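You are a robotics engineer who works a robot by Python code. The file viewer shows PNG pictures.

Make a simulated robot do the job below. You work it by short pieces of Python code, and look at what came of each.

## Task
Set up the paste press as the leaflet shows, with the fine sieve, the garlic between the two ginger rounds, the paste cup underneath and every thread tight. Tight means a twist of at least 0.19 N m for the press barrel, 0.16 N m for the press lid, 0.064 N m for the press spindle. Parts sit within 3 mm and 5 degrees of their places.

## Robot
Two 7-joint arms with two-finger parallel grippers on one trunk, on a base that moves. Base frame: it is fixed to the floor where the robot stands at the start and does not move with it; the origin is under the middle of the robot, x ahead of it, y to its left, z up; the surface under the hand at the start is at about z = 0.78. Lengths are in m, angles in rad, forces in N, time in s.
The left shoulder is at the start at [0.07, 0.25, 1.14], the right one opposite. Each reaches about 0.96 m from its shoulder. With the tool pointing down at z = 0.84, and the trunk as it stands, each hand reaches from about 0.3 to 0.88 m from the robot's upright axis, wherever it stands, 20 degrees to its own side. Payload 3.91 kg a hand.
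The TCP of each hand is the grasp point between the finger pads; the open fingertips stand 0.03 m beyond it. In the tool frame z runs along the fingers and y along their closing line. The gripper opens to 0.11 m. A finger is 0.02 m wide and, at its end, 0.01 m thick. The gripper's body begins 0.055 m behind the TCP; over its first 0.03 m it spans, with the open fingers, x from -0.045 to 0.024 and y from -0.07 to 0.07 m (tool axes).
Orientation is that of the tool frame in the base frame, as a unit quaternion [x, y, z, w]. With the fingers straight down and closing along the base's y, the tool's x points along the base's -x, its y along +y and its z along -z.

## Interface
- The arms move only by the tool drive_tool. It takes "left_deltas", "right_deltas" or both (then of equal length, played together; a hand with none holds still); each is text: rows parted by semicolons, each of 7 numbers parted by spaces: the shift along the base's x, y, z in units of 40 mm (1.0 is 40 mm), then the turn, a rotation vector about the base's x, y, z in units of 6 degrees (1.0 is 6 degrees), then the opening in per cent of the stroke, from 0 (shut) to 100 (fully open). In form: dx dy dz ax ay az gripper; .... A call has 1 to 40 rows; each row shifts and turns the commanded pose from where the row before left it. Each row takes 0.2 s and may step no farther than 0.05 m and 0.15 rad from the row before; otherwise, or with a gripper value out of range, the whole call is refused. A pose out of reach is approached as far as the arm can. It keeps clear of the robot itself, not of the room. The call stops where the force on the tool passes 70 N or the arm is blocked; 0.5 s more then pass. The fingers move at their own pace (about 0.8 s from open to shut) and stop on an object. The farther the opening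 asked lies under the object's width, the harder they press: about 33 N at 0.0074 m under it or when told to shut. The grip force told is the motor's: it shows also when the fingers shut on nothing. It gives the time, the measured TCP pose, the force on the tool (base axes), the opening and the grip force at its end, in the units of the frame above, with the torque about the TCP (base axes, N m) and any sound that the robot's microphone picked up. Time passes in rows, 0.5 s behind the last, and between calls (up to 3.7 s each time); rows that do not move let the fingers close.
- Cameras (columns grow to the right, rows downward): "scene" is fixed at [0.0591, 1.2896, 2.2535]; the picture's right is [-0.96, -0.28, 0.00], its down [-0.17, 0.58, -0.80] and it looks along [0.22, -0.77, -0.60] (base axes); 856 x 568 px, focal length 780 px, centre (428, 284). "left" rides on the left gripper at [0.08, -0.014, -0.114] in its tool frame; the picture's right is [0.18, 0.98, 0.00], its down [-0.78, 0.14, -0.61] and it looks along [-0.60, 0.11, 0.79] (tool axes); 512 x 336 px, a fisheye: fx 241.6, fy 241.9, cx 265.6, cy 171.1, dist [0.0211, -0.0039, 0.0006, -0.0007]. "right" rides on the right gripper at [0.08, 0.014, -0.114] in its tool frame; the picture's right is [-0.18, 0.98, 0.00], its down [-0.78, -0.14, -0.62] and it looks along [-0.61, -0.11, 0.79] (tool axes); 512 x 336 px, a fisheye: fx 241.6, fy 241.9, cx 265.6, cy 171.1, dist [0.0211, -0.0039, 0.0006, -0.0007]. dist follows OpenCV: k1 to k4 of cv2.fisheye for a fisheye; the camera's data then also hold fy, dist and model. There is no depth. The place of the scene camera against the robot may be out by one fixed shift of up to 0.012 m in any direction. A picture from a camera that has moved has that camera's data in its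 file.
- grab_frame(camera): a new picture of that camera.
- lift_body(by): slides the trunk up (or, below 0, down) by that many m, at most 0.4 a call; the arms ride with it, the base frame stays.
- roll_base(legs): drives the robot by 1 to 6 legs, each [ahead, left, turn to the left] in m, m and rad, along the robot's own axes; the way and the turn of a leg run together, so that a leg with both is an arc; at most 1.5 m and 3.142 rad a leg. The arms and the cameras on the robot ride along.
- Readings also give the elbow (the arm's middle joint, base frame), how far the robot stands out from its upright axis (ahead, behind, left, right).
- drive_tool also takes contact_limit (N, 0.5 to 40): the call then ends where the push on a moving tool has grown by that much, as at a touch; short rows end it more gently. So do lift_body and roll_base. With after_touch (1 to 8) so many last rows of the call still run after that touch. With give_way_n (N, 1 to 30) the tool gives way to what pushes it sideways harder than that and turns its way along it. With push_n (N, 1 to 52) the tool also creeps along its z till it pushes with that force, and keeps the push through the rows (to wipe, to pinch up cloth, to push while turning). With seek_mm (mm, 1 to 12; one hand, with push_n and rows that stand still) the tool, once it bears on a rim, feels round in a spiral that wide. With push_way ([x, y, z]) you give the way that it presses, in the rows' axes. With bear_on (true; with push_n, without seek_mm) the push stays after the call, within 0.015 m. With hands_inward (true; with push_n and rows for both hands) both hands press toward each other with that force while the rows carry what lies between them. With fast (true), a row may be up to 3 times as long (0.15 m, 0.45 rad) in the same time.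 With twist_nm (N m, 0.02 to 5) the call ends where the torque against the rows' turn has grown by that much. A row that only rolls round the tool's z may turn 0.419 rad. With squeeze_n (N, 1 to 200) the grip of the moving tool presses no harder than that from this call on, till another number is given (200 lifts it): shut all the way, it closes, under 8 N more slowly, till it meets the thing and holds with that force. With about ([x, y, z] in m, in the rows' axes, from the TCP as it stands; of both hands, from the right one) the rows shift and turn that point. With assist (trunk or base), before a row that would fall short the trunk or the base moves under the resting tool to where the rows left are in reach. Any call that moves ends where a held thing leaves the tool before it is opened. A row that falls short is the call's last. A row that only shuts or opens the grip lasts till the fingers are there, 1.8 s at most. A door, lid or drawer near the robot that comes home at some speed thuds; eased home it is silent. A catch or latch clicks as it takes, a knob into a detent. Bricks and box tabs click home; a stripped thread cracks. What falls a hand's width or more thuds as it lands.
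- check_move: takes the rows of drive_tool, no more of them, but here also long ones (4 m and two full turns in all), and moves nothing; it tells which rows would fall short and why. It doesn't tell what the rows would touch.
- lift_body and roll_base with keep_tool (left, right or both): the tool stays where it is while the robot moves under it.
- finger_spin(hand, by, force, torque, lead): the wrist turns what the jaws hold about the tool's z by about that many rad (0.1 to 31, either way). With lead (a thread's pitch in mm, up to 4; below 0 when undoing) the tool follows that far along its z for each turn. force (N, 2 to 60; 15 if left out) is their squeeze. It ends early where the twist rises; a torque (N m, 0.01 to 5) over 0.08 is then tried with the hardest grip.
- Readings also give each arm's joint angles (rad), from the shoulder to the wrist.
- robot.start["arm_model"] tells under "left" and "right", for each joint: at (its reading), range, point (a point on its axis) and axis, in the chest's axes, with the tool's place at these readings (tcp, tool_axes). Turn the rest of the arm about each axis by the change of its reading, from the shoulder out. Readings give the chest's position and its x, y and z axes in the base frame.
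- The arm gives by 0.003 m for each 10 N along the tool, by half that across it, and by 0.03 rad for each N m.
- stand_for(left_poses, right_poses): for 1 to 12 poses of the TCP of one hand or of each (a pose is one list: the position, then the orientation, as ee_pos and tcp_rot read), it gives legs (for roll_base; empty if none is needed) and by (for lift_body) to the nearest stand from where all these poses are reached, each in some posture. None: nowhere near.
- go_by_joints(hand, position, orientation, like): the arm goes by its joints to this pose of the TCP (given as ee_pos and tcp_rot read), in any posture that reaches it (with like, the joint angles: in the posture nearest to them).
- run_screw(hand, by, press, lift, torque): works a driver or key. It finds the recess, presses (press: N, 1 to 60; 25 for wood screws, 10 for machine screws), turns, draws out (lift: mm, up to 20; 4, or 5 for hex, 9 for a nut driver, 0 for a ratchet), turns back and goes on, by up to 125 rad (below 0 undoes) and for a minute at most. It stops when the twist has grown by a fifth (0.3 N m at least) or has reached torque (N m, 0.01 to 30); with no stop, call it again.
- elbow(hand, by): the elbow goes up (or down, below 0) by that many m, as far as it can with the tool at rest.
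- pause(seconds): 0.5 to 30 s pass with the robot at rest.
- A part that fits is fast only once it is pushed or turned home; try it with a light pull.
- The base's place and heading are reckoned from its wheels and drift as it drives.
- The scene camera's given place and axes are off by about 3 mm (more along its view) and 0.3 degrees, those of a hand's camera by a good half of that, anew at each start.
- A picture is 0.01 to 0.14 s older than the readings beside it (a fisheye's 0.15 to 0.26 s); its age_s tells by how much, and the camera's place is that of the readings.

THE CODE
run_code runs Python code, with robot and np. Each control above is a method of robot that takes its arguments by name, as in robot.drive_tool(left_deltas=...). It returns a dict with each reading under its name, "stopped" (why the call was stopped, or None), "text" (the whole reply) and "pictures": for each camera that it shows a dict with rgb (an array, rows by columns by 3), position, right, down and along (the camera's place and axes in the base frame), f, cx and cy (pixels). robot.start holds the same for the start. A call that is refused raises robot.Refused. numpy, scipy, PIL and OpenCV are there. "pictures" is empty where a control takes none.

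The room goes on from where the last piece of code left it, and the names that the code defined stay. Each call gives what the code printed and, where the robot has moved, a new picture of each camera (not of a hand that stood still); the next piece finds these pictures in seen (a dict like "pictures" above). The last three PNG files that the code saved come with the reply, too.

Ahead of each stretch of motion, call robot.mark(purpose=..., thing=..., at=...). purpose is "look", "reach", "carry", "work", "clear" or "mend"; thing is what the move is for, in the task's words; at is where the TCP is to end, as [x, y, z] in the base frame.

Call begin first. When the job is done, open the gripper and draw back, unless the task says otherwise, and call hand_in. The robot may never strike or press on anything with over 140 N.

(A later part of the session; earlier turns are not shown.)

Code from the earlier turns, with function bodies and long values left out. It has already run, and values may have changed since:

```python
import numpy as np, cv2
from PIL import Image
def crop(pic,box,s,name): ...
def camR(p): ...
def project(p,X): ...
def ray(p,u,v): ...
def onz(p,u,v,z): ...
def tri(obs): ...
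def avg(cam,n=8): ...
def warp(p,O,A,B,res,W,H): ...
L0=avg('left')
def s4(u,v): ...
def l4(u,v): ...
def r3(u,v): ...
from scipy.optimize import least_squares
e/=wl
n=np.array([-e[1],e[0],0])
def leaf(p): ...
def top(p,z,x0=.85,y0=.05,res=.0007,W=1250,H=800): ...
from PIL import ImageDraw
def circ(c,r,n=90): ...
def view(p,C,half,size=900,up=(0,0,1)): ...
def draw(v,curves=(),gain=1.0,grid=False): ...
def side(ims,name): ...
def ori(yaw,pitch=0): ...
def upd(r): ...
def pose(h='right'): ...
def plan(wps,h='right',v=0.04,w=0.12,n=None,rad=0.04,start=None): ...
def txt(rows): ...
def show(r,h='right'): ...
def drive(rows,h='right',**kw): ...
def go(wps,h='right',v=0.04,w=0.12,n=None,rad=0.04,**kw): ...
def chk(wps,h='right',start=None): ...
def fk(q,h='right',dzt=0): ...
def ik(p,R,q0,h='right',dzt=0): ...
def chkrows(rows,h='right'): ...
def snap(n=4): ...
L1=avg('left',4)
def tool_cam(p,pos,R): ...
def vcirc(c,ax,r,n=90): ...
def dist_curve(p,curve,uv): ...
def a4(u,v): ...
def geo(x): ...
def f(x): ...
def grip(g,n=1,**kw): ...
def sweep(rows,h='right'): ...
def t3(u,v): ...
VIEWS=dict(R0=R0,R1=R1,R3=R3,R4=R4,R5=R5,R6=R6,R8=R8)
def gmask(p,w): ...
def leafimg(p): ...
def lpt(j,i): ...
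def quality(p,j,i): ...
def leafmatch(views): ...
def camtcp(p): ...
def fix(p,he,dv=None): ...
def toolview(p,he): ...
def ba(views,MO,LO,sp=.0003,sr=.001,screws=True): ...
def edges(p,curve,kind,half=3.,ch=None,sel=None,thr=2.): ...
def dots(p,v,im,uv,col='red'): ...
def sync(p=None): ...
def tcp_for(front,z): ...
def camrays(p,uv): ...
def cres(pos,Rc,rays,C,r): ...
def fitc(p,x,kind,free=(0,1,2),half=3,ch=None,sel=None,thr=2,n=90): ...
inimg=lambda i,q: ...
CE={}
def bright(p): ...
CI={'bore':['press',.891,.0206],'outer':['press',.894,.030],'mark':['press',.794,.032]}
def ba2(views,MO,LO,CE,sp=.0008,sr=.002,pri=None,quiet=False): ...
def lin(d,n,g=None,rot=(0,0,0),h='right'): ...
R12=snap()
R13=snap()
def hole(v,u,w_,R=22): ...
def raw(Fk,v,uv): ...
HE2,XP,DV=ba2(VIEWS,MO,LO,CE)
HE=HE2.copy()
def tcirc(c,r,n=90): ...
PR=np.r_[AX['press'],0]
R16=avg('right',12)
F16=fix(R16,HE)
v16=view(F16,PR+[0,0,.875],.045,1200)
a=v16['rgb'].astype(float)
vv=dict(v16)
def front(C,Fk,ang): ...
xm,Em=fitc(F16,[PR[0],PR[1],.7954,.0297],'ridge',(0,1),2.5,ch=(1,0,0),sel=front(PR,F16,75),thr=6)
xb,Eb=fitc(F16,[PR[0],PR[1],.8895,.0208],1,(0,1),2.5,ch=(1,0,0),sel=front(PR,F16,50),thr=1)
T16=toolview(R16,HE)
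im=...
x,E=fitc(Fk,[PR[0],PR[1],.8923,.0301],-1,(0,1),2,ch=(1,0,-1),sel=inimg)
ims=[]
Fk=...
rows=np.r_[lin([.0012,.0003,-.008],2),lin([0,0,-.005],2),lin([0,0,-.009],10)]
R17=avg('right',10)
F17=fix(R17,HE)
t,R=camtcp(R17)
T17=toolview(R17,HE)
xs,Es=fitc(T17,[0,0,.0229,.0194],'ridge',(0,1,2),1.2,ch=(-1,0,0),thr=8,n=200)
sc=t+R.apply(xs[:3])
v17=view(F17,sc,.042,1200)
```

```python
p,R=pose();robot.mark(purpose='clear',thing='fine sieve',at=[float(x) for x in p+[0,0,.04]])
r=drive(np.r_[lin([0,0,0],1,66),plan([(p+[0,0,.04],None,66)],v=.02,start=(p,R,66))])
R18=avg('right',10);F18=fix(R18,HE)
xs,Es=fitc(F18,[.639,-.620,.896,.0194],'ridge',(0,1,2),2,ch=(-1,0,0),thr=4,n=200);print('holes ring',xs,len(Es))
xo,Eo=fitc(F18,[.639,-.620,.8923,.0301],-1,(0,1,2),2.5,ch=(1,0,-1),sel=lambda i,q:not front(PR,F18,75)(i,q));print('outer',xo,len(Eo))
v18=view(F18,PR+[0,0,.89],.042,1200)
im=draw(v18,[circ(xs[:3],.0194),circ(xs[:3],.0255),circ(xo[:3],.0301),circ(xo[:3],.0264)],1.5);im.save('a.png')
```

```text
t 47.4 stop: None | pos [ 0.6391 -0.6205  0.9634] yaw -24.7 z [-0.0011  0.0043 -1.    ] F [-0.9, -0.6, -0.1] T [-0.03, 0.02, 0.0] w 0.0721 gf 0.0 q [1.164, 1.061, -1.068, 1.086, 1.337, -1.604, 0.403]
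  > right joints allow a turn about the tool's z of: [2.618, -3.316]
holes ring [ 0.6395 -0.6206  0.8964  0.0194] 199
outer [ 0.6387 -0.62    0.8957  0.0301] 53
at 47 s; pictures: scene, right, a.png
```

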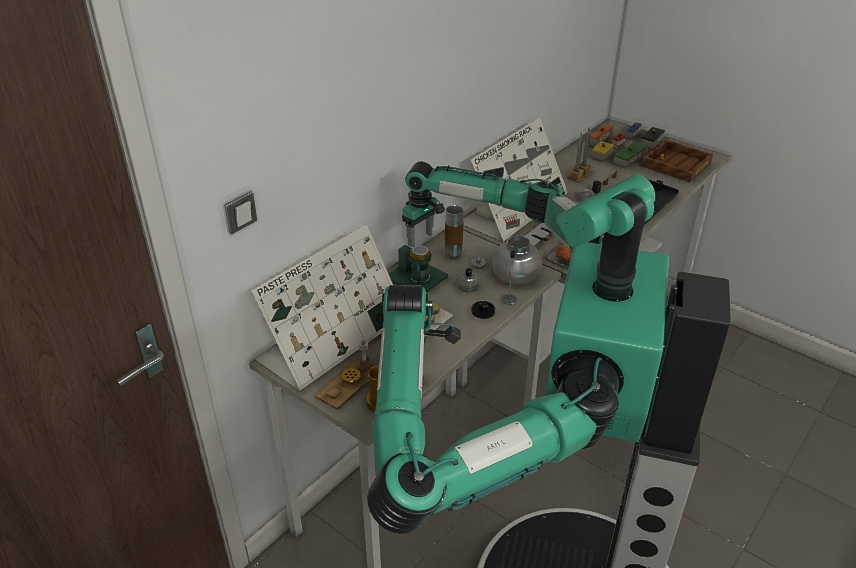

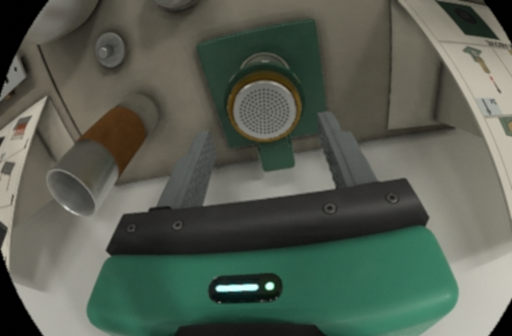

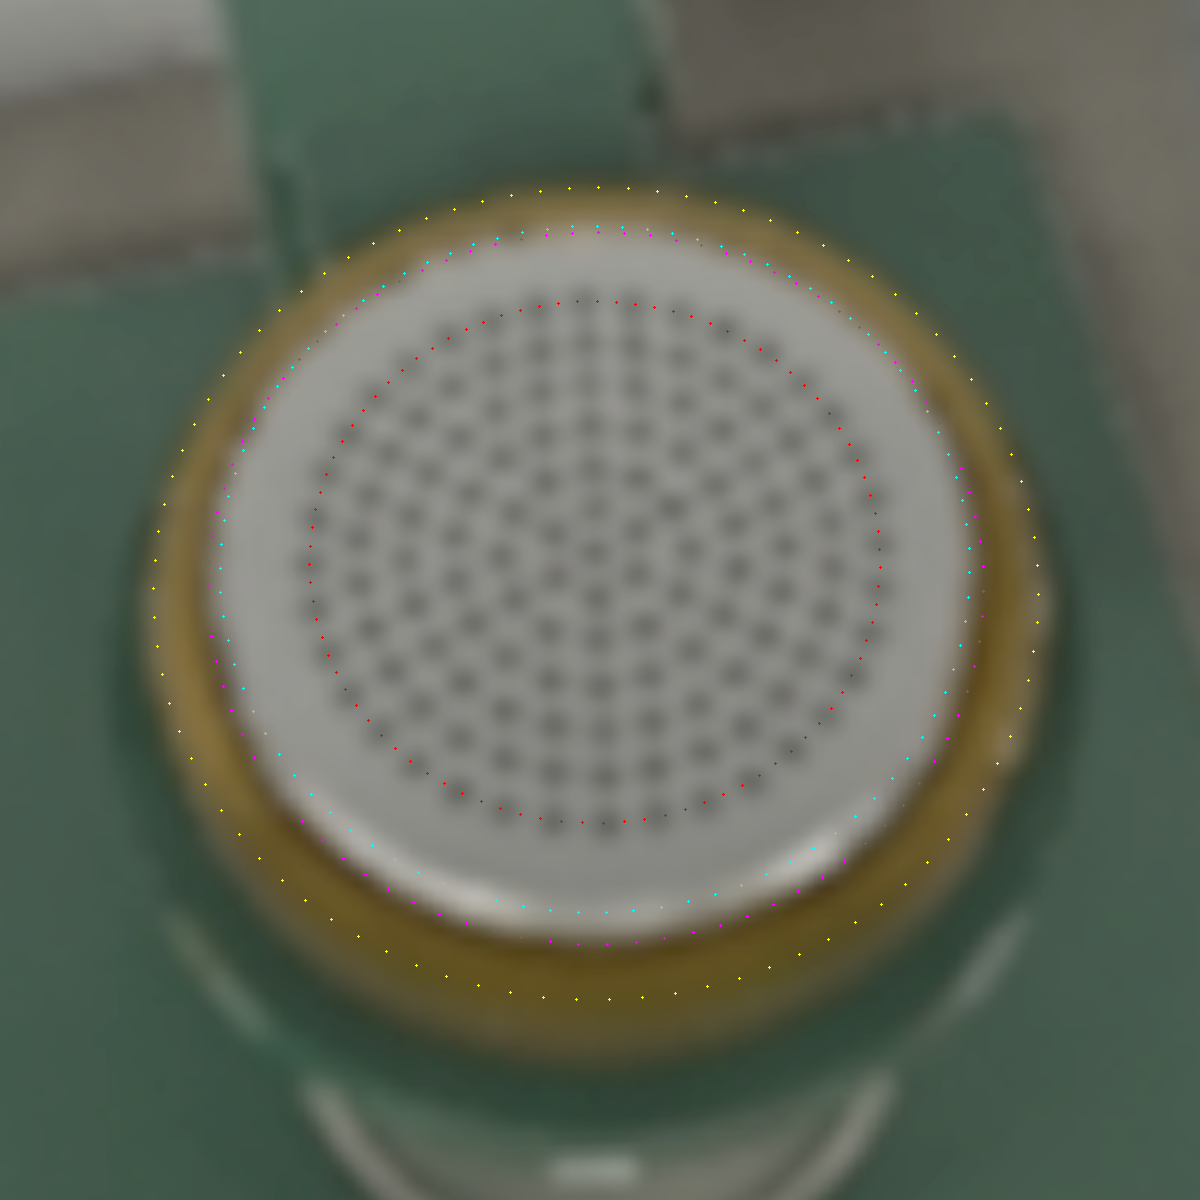

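```python
VIEWS['R18']=R18
o=least_squares(lambda y:dist_curve(F18,vcirc(y[:3],[y[3],y[4],1],.0194,200),Es),[*xs[:3],0,0],loss='cauchy',f_scale=.3);print('tilt',o.x,np.degrees(o.x[3:]),camtcp(R18)[0])
S18=avg('scene',6)
crop(S18,(220,420,400,568),5,'a.png')
B=np.array([.584,-.072,.84])
ims=[draw(view(q,B,.08,600,up=u),[circ([.586,-.071,.89],.026),circ([.586,-.071,.783],.034)],1.3) for q,u in((fix(R13,HE,DV['R13']),(1,0,0)),(L0,(1,0,0)),(L1,(0,0,1)))]
side(ims,'b.png')
g=warp(F18,PR+[0,0,.782]+n*.2-e*.25,e,-n,.0005,1000,700);Image.fromarray(g).save('c.png')
print(PR@n)
```

```text
tilt [ 0.6396 -0.6206  0.8962 -0.002   0.0071] [-0.1144  0.4081] [ 0.6393 -0.6205  0.9617]
0.842123975062325
at 47 s; pictures: a.png, b.png, c.png
```

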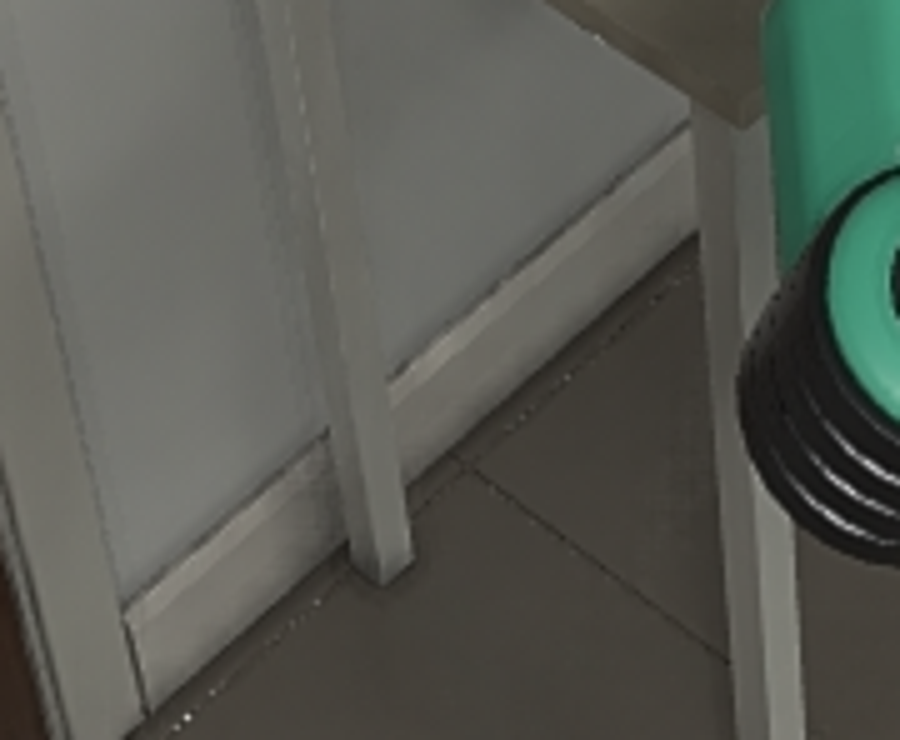

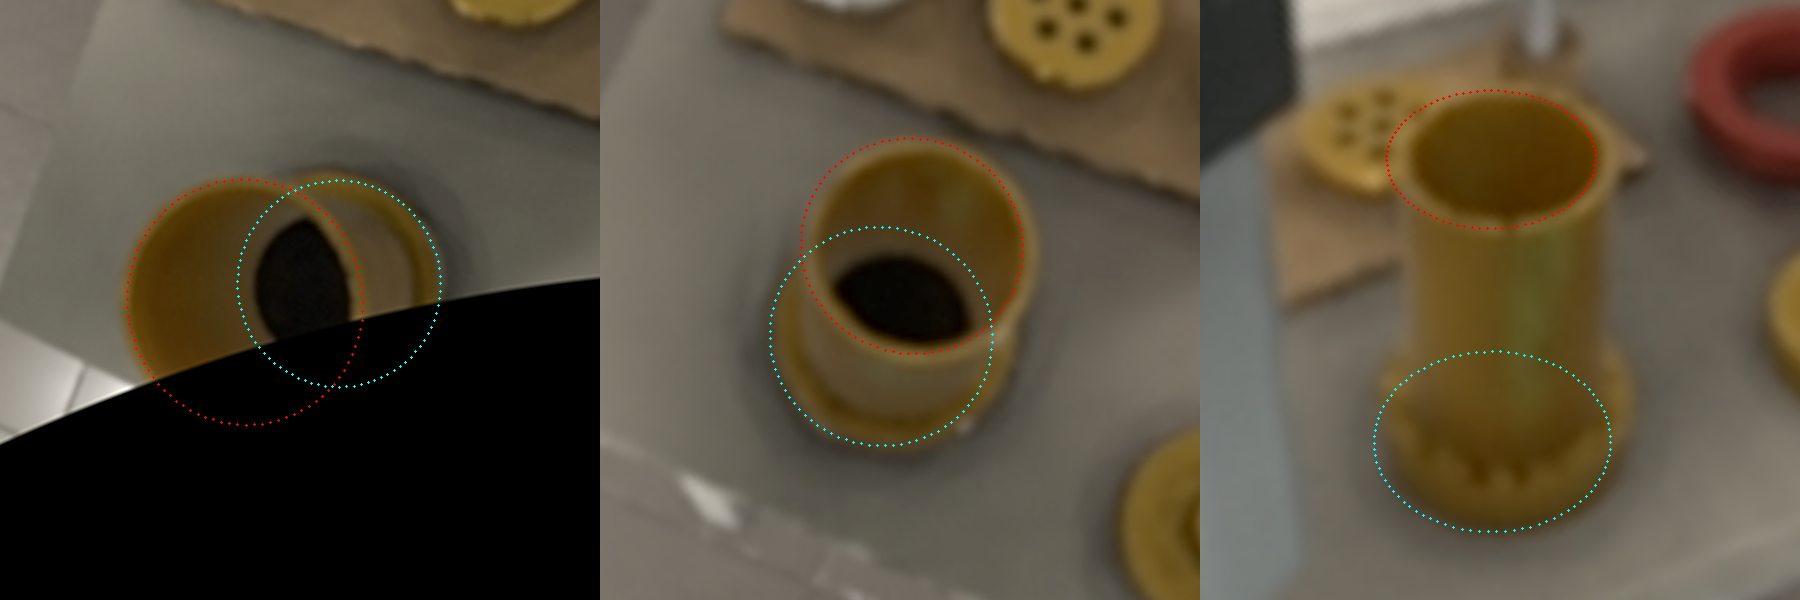

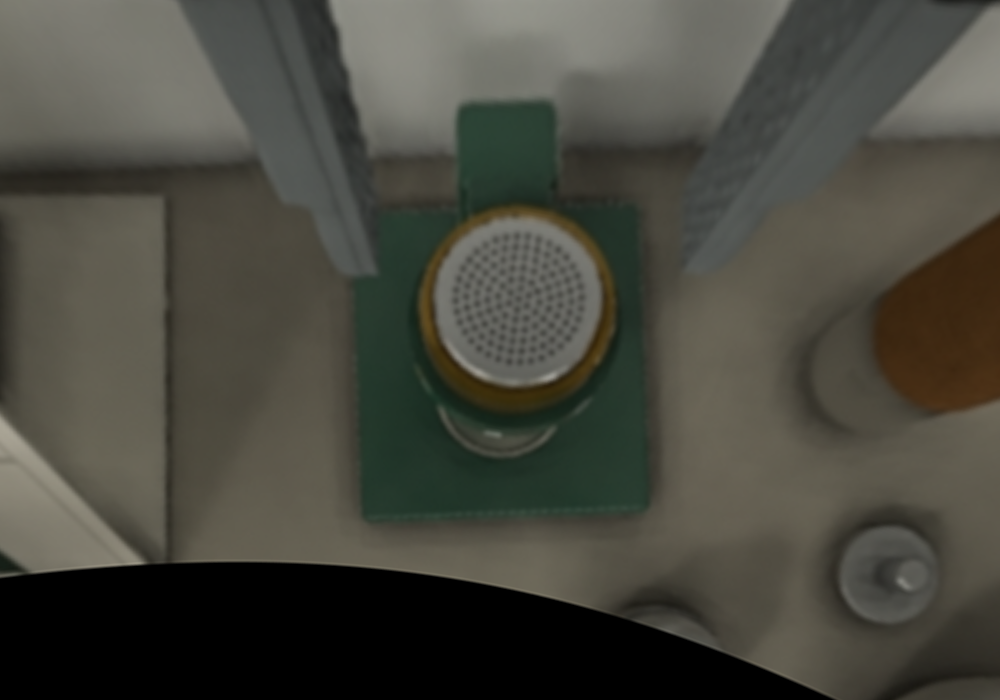

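```python
for uv in((250,562.4),(359.4,467)): X=onz(S18,*uv,0);print(X,X@n)
BC=np.array([.586,-.071,0]);Rb=ori(30)
robot.mark(purpose='reach',thing='press barrel',at=[.586,-.071,.875])
rows=plan([([.615,-.55,.985],ori(-18),70),([.585,-.14,.985],ori(26),76),(BC+[0,0,.945],Rb,76)],rad=.05)
chkrows(rows);r=drive(rows)
R19=avg('right',6);F19=fix(R19,HE)
v19=view(F19,BC+[0,0,.85],.07,1000)
draw(v19,[circ(BC+[0,0,.89],.026),circ(BC+[0,0,.783],.034)],1.3).save('a.png')
```

```text
[1.0283 0.0167 0.    ] 0.9231567457169763
[ 0.8209 -0.4537  0.    ] 0.9360293494997993
every row is in reach
t 51.8 stop: None | pos [ 0.5871 -0.0721  0.9437] yaw 30.1 z [ 0.  0. -1.] F [-0.1, -0.5, -0.8] T [0.0, 0.0, 0.01] w 0.0832 gf 0.1 q [1.182, 0.429, -1.271, 1.66, 1.223, -1.723, 0.625]
  > right joints allow a turn about the tool's z of: [2.443, -3.665]
at 52 s; pictures: scene, right, a.png
```

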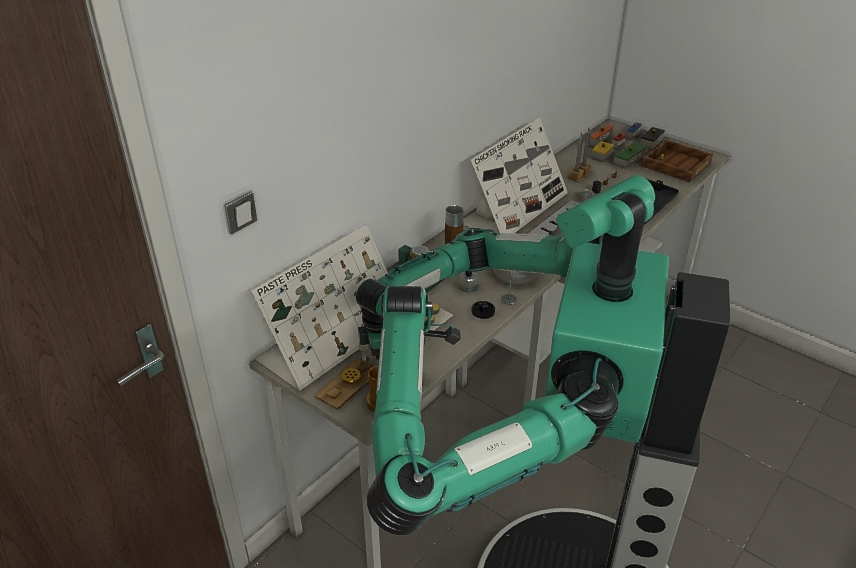

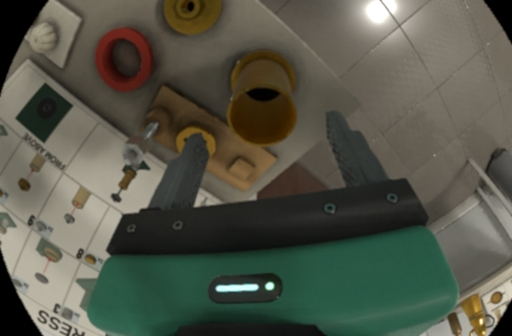

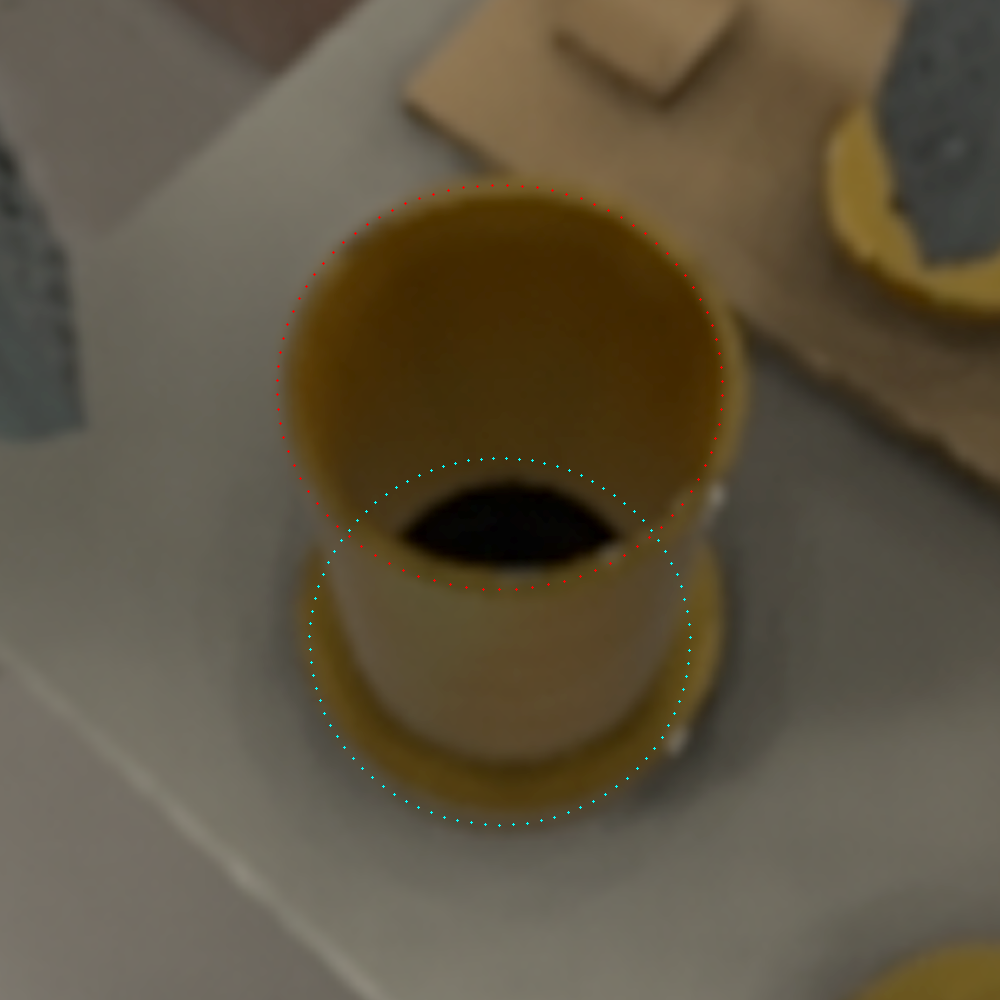

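```python
VIEWS['R19']=R19
F13=fix(R13,HE,DV['R13'])
def multic(items,x,free):
    """items: (pic, edge px). x=[cx,cy,z,r]"""
    x=np.array(x,float);free=list(free);RY=[(p,camrays(p,E)) for p,E in items]
    def f(y):
        z=x.copy();z[free]=y;return np.concatenate([cres(p['position'],camR(p),ry,z[:3],z[3]) for p,ry in RY])
    o=least_squares(f,x[free],loss='cauchy',f_scale=.4,x_scale=.001);x[free]=o.x;return x,np.median(np.abs(o.fun))
res={}
ims=[]
for k,Fk in(('R13',F13),('R19',F19)):
    far=lambda i,q:inimg(i,q) and not front(BC,Fk,85)(i,q)
    xi,Ei=fitc(Fk,[.587,-.072,.89,.0245],1,(0,1,3),3,ch=(1,1,1),sel=inimg,thr=2)
    xo,Eo=fitc(Fk,[xi[0],xi[1],.89,.0272],-1,(0,1,3),2.5,ch=(1,0,-1),sel=inimg,thr=2)
    xc,Ec_=fitc(Fk,[xi[0],xi[1],.80,.035],-1,(0,1,3),3,ch=(1,0,-1),sel=lambda i,q:inimg(i,q) and front(BC,Fk,110)(i,q),thr=2)
    print(k,xi,len(Ei),xo,len(Eo),xc,len(Ec_));res[k]=(Fk,Ei,Eo,Ec_)
    v=view(Fk,BC+[0,0,.85],.06,800,up=(1,0,0));im=draw(v,[],1.3)
    for E,c in((Ei,'red'),(Eo,'cyan'),(Ec_,'yellow')): dots(Fk,v,im,E,c)
    ims.append(im)
side(ims,'a.png')
for j,z,rr in((1,.89,.0245),(2,.89,.027),(3,.8,.035)): print(multic([(v[0],v[j]) for v in res.values()],[.587,-.072,z,rr],(0,1,2,3)))
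print(camtcp(R19)[0])
```

```text
R13 [ 0.5858 -0.0699  0.89    0.0245] 48 [ 0.5854 -0.0706  0.89    0.0273] 52 [ 0.5856 -0.0702  0.8     0.0357] 29
R19 [ 0.587  -0.0723  0.89    0.0245] 58 [ 0.5867 -0.0726  0.89    0.027 ] 76 [ 0.5873 -0.0724  0.8     0.0358] 52
(array([ 0.5856, -0.0717,  0.8937,  0.0245]), np.float64(0.3868165678812221))
(array([ 0.5852, -0.0729,  0.8934,  0.0265]), np.float64(0.35420574742443645))
(array([ 0.5852, -0.0729,  0.808 ,  0.0348]), np.float64(0.19575922295972095))
[ 0.5866 -0.0703  0.9433]
at 52 s; pictures: a.png
```

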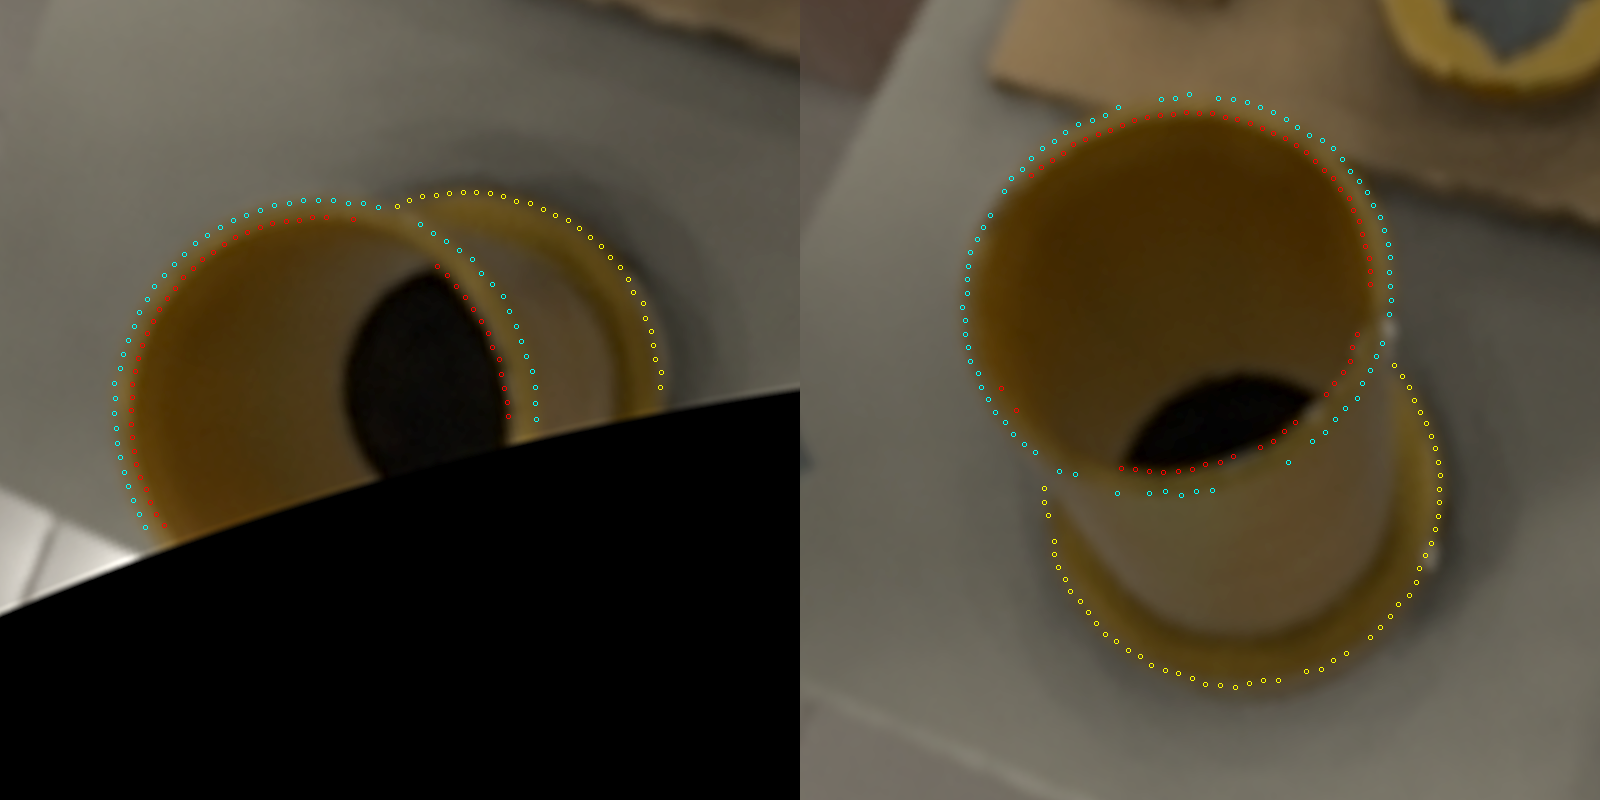

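```python
p,R=pose();d=np.array([-.0006,-.0025,-.068])
r=drive(plan([(p+[d[0],d[1],-.02],None,76),(p+d,None,70)],v=.018,rad=.01))
r=grip(0,squeeze_n=20)
R20=avg('right',6);T20=toolview(R20,HE);t,R=camtcp(R20);print(t)
xi,Ei=fitc(T20,[0,0,-.017,.0243],1,(0,1,2),5,ch=(1,1,1),sel=inimg,thr=2);print(xi,len(Ei))
vt=view(T20,[0,0,.02],.06,1000,up=(0,0,-1))
im=draw(vt,[circ(xi[:3],.0268),circ([xi[0],xi[1],xi[2]+.087],.035),circ([xi[0],xi[1],xi[2]+.11],.035)],1.4);dots(T20,vt,im,Ei,'white');im.save('a.png')
```

```text
t 53.3 stop: None | pos [ 0.587  -0.0733  0.8782] yaw 30.3 z [-0.0058 -0.0016 -1.    ] F [0.3, -0.4, 0.2] T [0.0, 0.03, -0.03] w 0.0774 gf 0.1 q [1.105, 0.428, -1.33, 1.604, 1.15, -1.62, 0.59]
  > right joints allow a turn about the tool's z of: [2.618, -3.665]
t 54.7 stop: None | pos [ 0.5866 -0.0733  0.878 ] yaw 30.1 z [-0.0019 -0.0005 -1.    ] F [-1.5, 1.5, -0.3] T [0.08, 0.0, 0.04] w 0.0539 gf 19.7 q [1.103, 0.429, -1.328, 1.607, 1.148, -1.616, 0.59]
  > right joints allow a turn about the tool's z of: [2.618, -3.665]
[ 0.5858 -0.0734  0.8746]
[-0.0005  0.0022 -0.0139  0.0243] 30
at 55 s; pictures: scene, right, a.png
```

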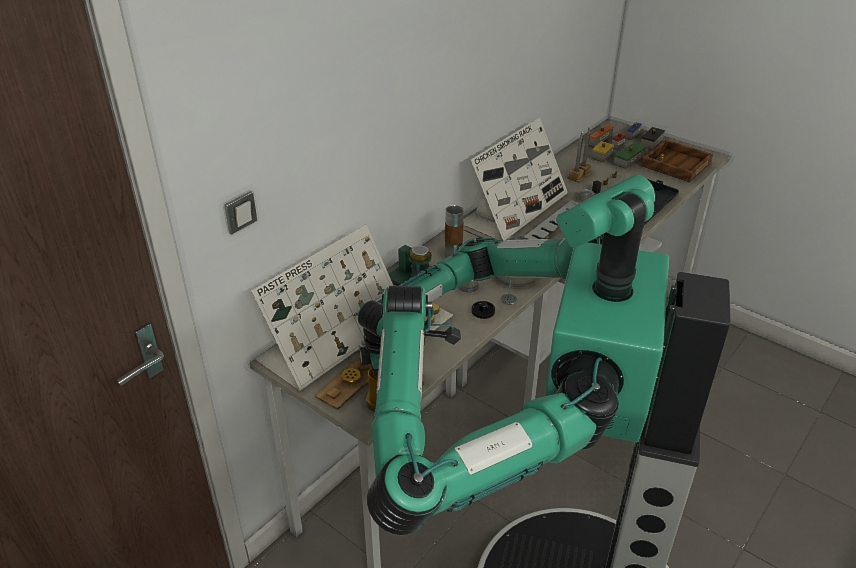

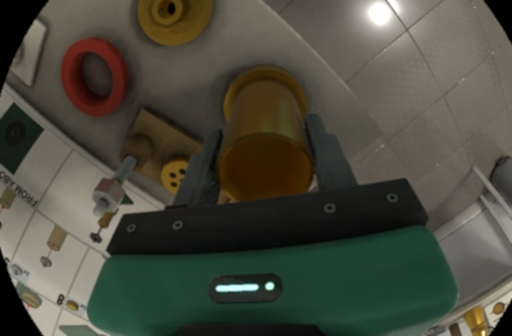

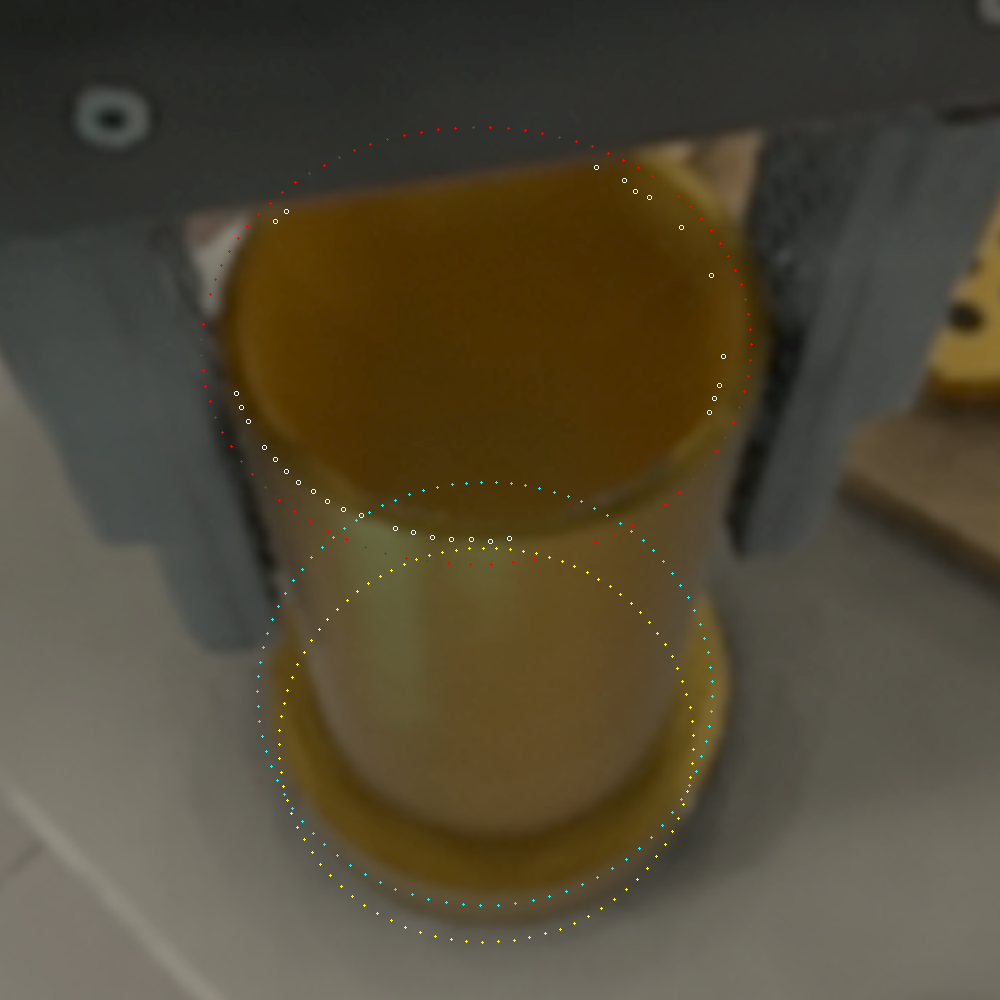

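```python
PR=np.array([.639,-.6204,0])
p,R=pose();robot.mark(purpose='carry',thing='press barrel',at=[.639,-.620,.985])
rows=plan([(np.r_[p[:2],1.03],Rb,0),([.60,-.42,1.035],Rb,0),([.618,-.543,1.022],Rb,0)],rad=.05)
chkrows(rows);r=drive(rows)
R21=avg('right',8);F21=fix(R21,HE);T21=toolview(R21,HE);t,R=camtcp(R21);print(t)
xs,Es=fitc(F21,[.639,-.620,.896,.0194],'ridge',(0,1,2),2,ch=(-1,0,0),thr=3,n=200);print('holes ring',xs,len(Es))
v=view(F21,PR+[0,0,.89],.045,800);im1=draw(v,[circ(xs[:3],.0194),circ(xs[:3],.0255),circ(xs[:3]-[0,0,.0035],.0301)],1.4)
vt=view(T21,[0,0,.03],.055,800,up=(0,0,-1))
im2=draw(vt,[circ([0,.0003,-.017],.027),circ([0,.0003,.07],.035),circ([0,.0003,.0935],.035)],1.5);side([im1,im2],'a.png')
```

```text
every row is in reach
t 58.8 stop: None | pos [ 0.6192 -0.545   1.0185] yaw 30.1 z [-0.0044  0.0009 -1.    ] F [0.2, 1.1, -5.1] T [0.01, 0.05, -0.02] w 0.0539 gf 19.2 q [1.292, 1.134, -1.18, 1.382, 1.431, -1.681, -0.309]
  > right joints allow a turn about the tool's z of: [3.316, -2.618]
[ 0.6172 -0.5464  1.0178]
holes ring [ 0.6392 -0.621   0.8953  0.0194] 200
at 59 s; pictures: scene, right, a.png
```

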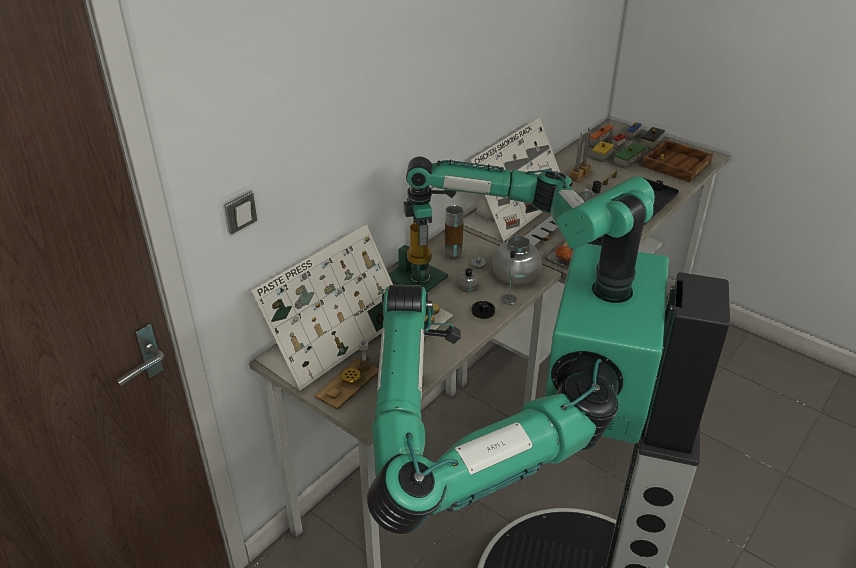

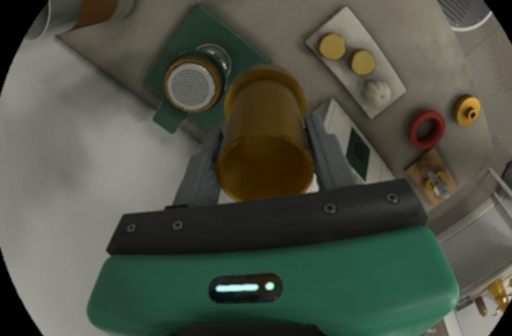

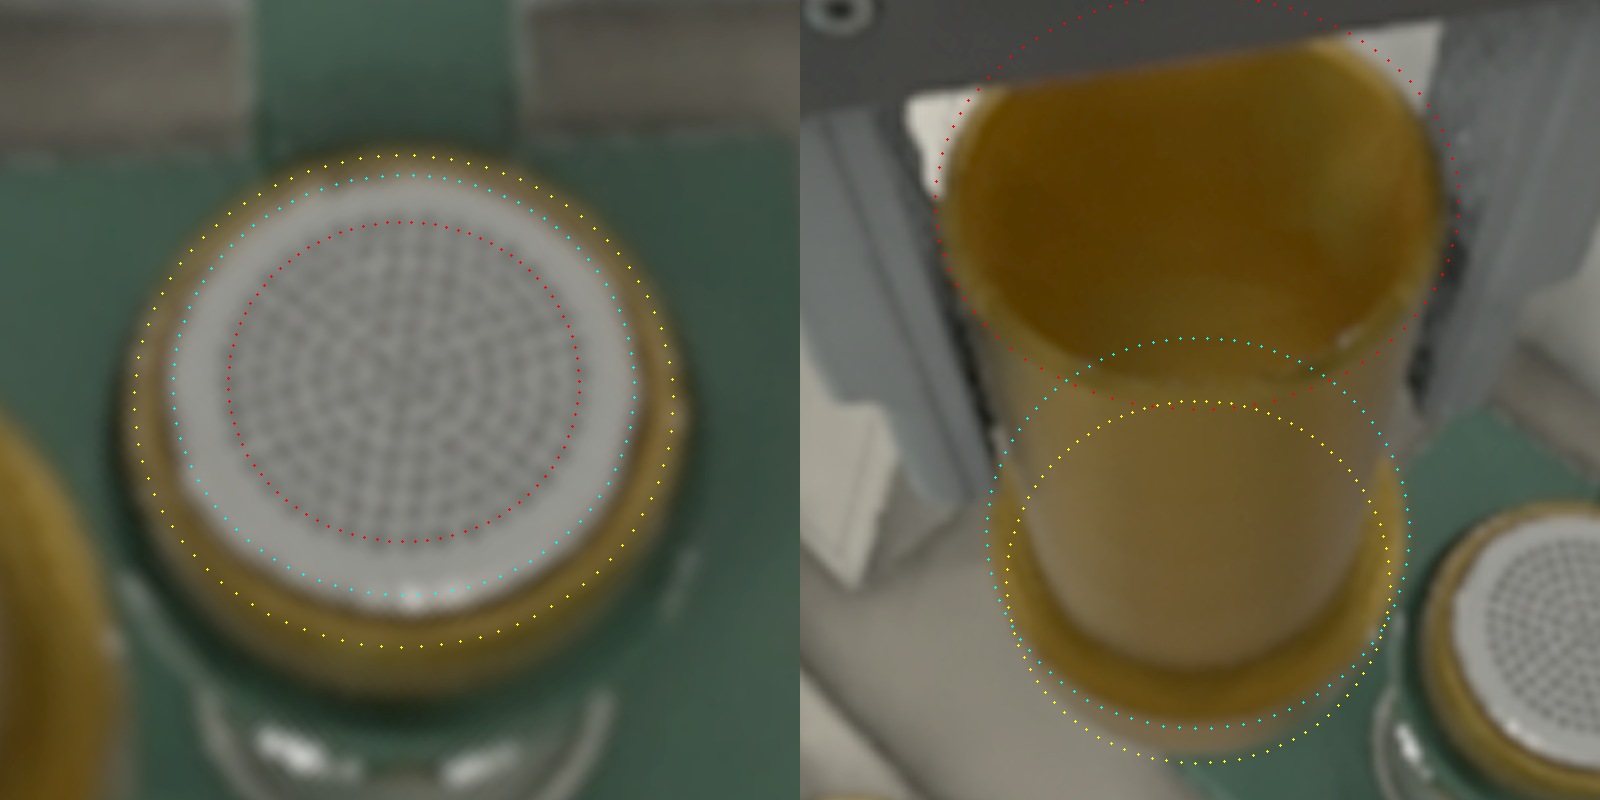

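```python
top=np.array([(145,200),(160,132),(205,88),(550,45),(610,95),(640,160),(645,220),(625,290),(560,350),(480,380),(400,387),(300,372),(215,330),(165,270)],float)
for rr in(.0265,.027,.0273):
    o=least_squares(lambda y:dist_curve(vt,circ(y,rr),top),[0,0,-.017]);print(rr,o.x,np.round(o.fun))
fs=lambda ang:(lambda i,q:front([0,0,0],T21,ang)(i,q))
xc,Ec_=fitc(T21,[-.001,0,.07,.035],-1,(0,1,2),3,ch=(1,0,-1),sel=fs(105),thr=2);print('collar top',xc,len(Ec_))
xj,Ej=fitc(T21,[-.001,0,.07,.027],-1,(0,1,2),3,ch=(0,0,1),sel=fs(60),thr=1);print('tube foot',xj,len(Ej))
T20=toolview(R20,HE)
xb_,Eb_=fitc(T20,[-.001,0,.0935,.035],-1,(0,1),2.5,ch=(1,0,-.7),sel=fs(35),thr=1);print('collar bottom',xb_,len(Eb_))
im=draw(vt,[],1.5);dots(T21,vt,im,Ec_,'red');dots(T21,vt,im,Ej,'cyan');dots(T20,vt,im,Eb_,'yellow')
vt0=view(T20,[0,0,.03],.055,800,up=(0,0,-1));im0=draw(vt0,[],1.5);dots(T21,vt0,im0,Ec_,'red');dots(T20,vt0,im0,Eb_,'yellow');side([im,im0],'a.png')
print(R.as_matrix(),camtcp(R20)[1].as_matrix(),camtcp(R19)[1].as_matrix())
```

```text
0.0265 [-0.003  -0.0004 -0.0136] [-6. -5.  9.  2. -0.  2. -0. -7. -3.  2.  6.  5. -1. -3.]
0.027 [-0.0046 -0.0008 -0.0117] [-6. -5.  9.  2. -0.  2. -0. -7. -3.  2.  6.  5. -1. -3.]
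0.0273 [-0.0055 -0.0009 -0.0105] [-6. -5.  9.  2. -0.  2. -0. -7. -3.  2.  6.  5. -1. -3.]
collar top [-0.0016  0.0002  0.0724  0.035 ] 44
tube foot [-0.0029  0.0006  0.0738  0.027 ] 30
collar bottom [-0.0043  0.0014  0.0935  0.035 ] 11
[[-0.8647 -0.5023 -0.0041]
 [-0.5023  0.8647  0.0046]
 [ 0.0013  0.0061 -1.    ]] [[-0.865  -0.5018 -0.0025]
 [-0.5018  0.865   0.0021]
 [ 0.0011  0.0031 -1.    ]] [[-0.8646 -0.5025 -0.0002]
 [-0.5025  0.8646 -0.0013]
 [ 0.0008 -0.001  -1.    ]]
at 59 s; pictures: a.png
```

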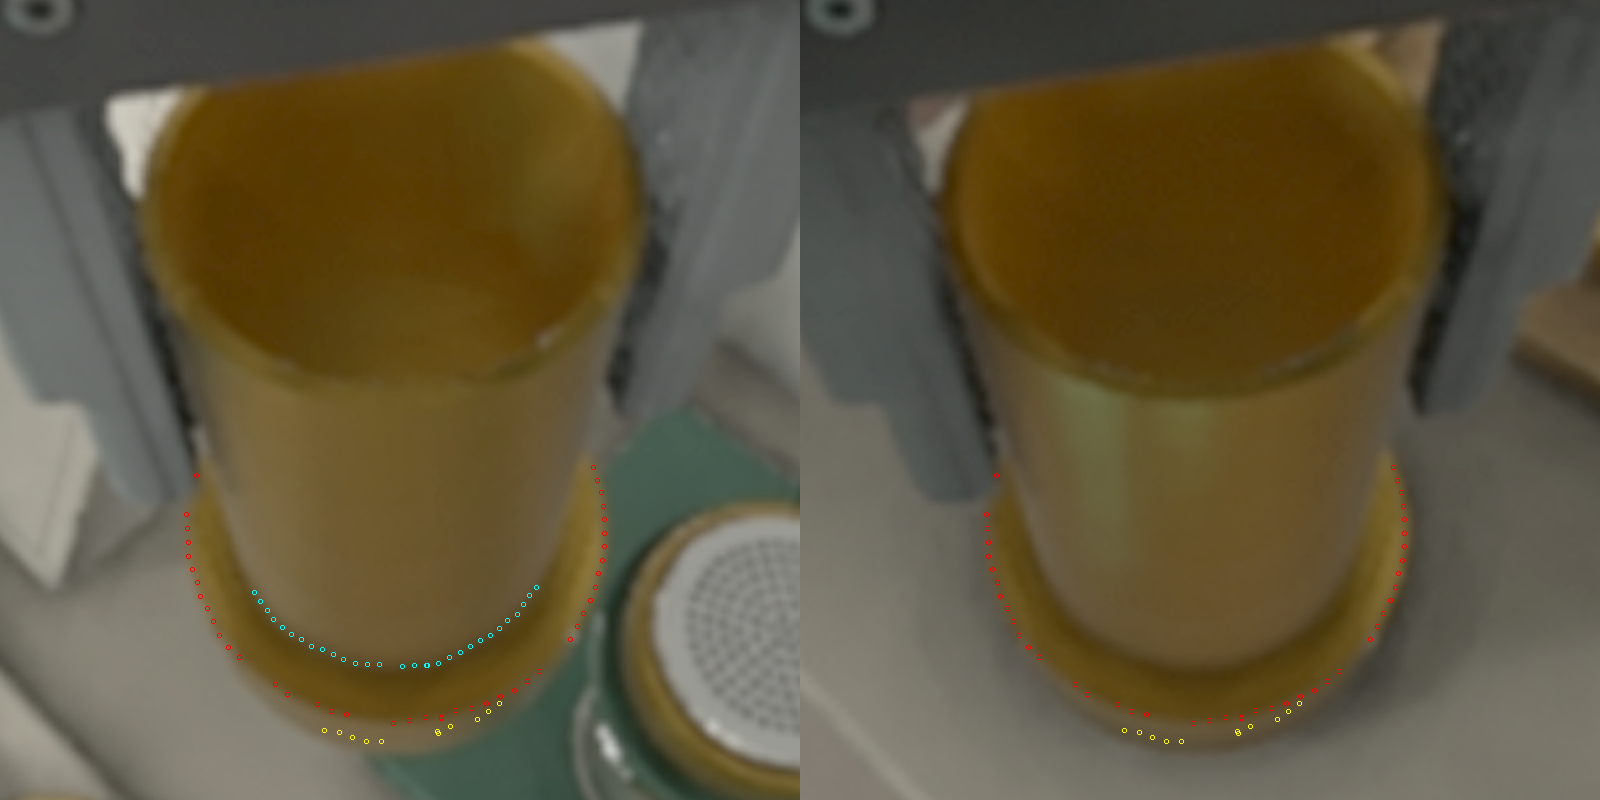

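```python
# unwrap: azimuth about the camera's vertical vs depth
def unwrap(T,D=.082,z0=-.03,z1=.11):
    cam=T['position'];a0=np.arctan2(-cam[1],-cam[0]);A=np.radians(np.linspace(-30,30,1200));Z=np.linspace(z0,z1,900)
    X=np.stack(np.broadcast_arrays(cam[0]+D*np.cos(a0+A)[None],cam[1]+D*np.sin(a0+A)[None],Z[:,None]),-1)
    uv=project(T,X).astype(np.float32);return cv2.remap(T['rgb'],uv[...,0],uv[...,1],cv2.INTER_CUBIC)
u=unwrap(T21,z1=.2);im=Image.fromarray(np.clip(u*2.,0,255).astype(np.uint8));d=ImageDraw.Draw(im)
for a_ in(-26,-24,-22,-20,-18,18,20,22,24,26): d.line([600+a_*20,0,600+a_*20,900],fill='red' if a_%10 else 'cyan')
im.save('a.png')
```

```text
at 59 s; pictures: a.png
```

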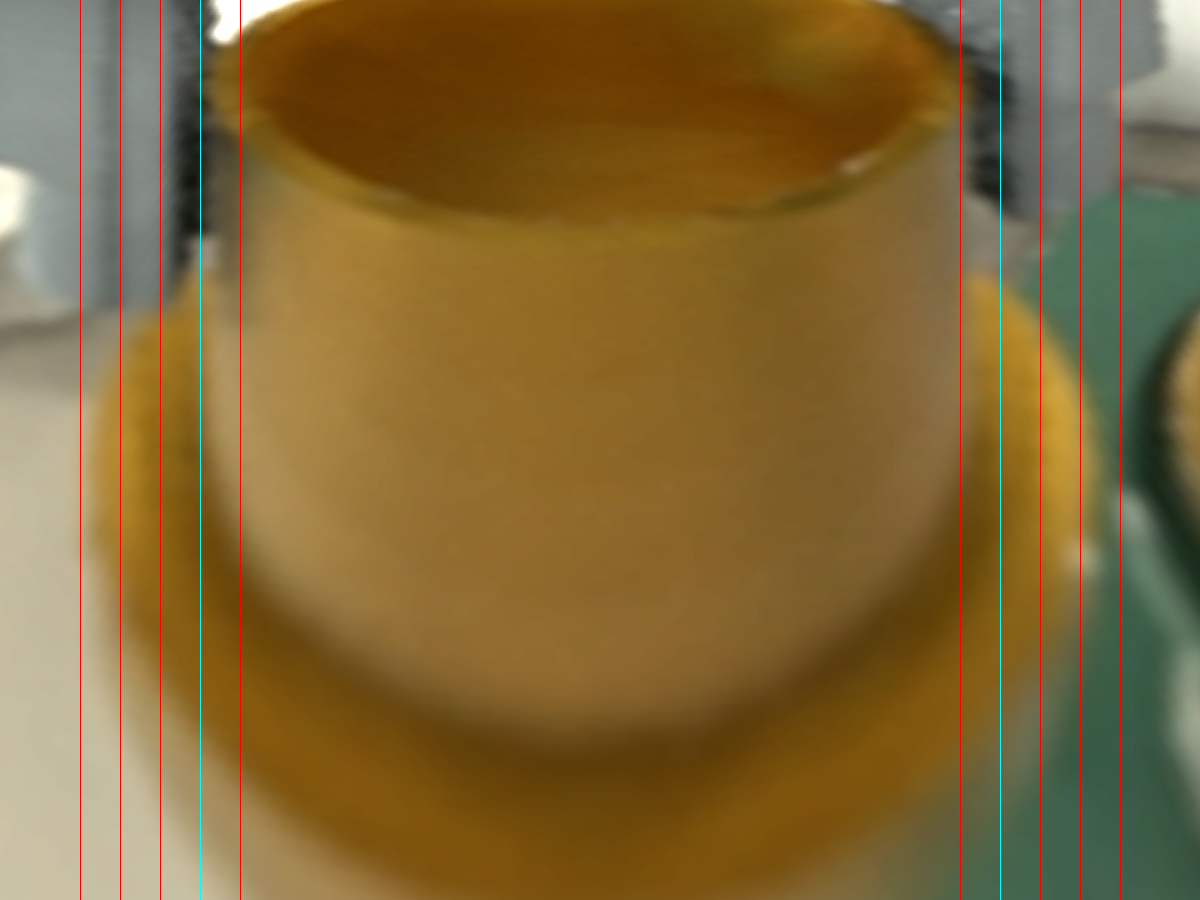

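```python
VIEWS['R21']=R21
BAX=np.array([-.0015,.0004,0])
bc=t+R.apply(BAX+[0,0,.0935]);d=np.r_[xs[:2]-bc[:2],0];print(bc,d)
p,Rr=pose()
r=drive(plan([(p+d+[0,0,-.004],None,0),(p+d+[0,0,-.02],None,0)],v=.02,rad=.012))
R22=avg('right',8);F22=fix(R22,HE);t,R=camtcp(R22);print(t,t+R.apply(BAX+[0,0,.0935]))
xm,Em=fitc(F22,[PR[0],PR[1],.7954,.0297],'ridge',(0,1),2.5,ch=(1,0,0),sel=front(PR,F22,50),thr=6);print('mark',xm,len(Em))
v=view(F22,PR+[0,0,.88],.05,900);im=draw(v,[circ(PR+[0,0,.876],.0305),circ(PR+[0,0,.876],.035),circ(PR+[0,0,.7954],.0297)],1.6);im.save('a.png')
```

```text
[ 0.6179 -0.5448  0.9243] [ 0.0213 -0.0761  0.    ]
t 61.1 stop: None | pos [ 0.6385 -0.6206  0.9999] yaw 30.1 z [-0.0044  0.0009 -1.    ] F [-0.4, 0.1, -3.9] T [-0.04, 0.01, 0.01] w 0.0539 gf 19.7 q [1.286, 1.089, -1.176, 1.112, 1.393, -1.637, -0.534]
  > right joints allow a turn about the tool's z of: [3.491, -2.443]
[ 0.6391 -0.6198  1.0003] [ 0.6399 -0.6186  0.9068]
mark [ 0.6393 -0.619   0.7954  0.0297] 25
at 61 s; pictures: scene, right, a.png
```

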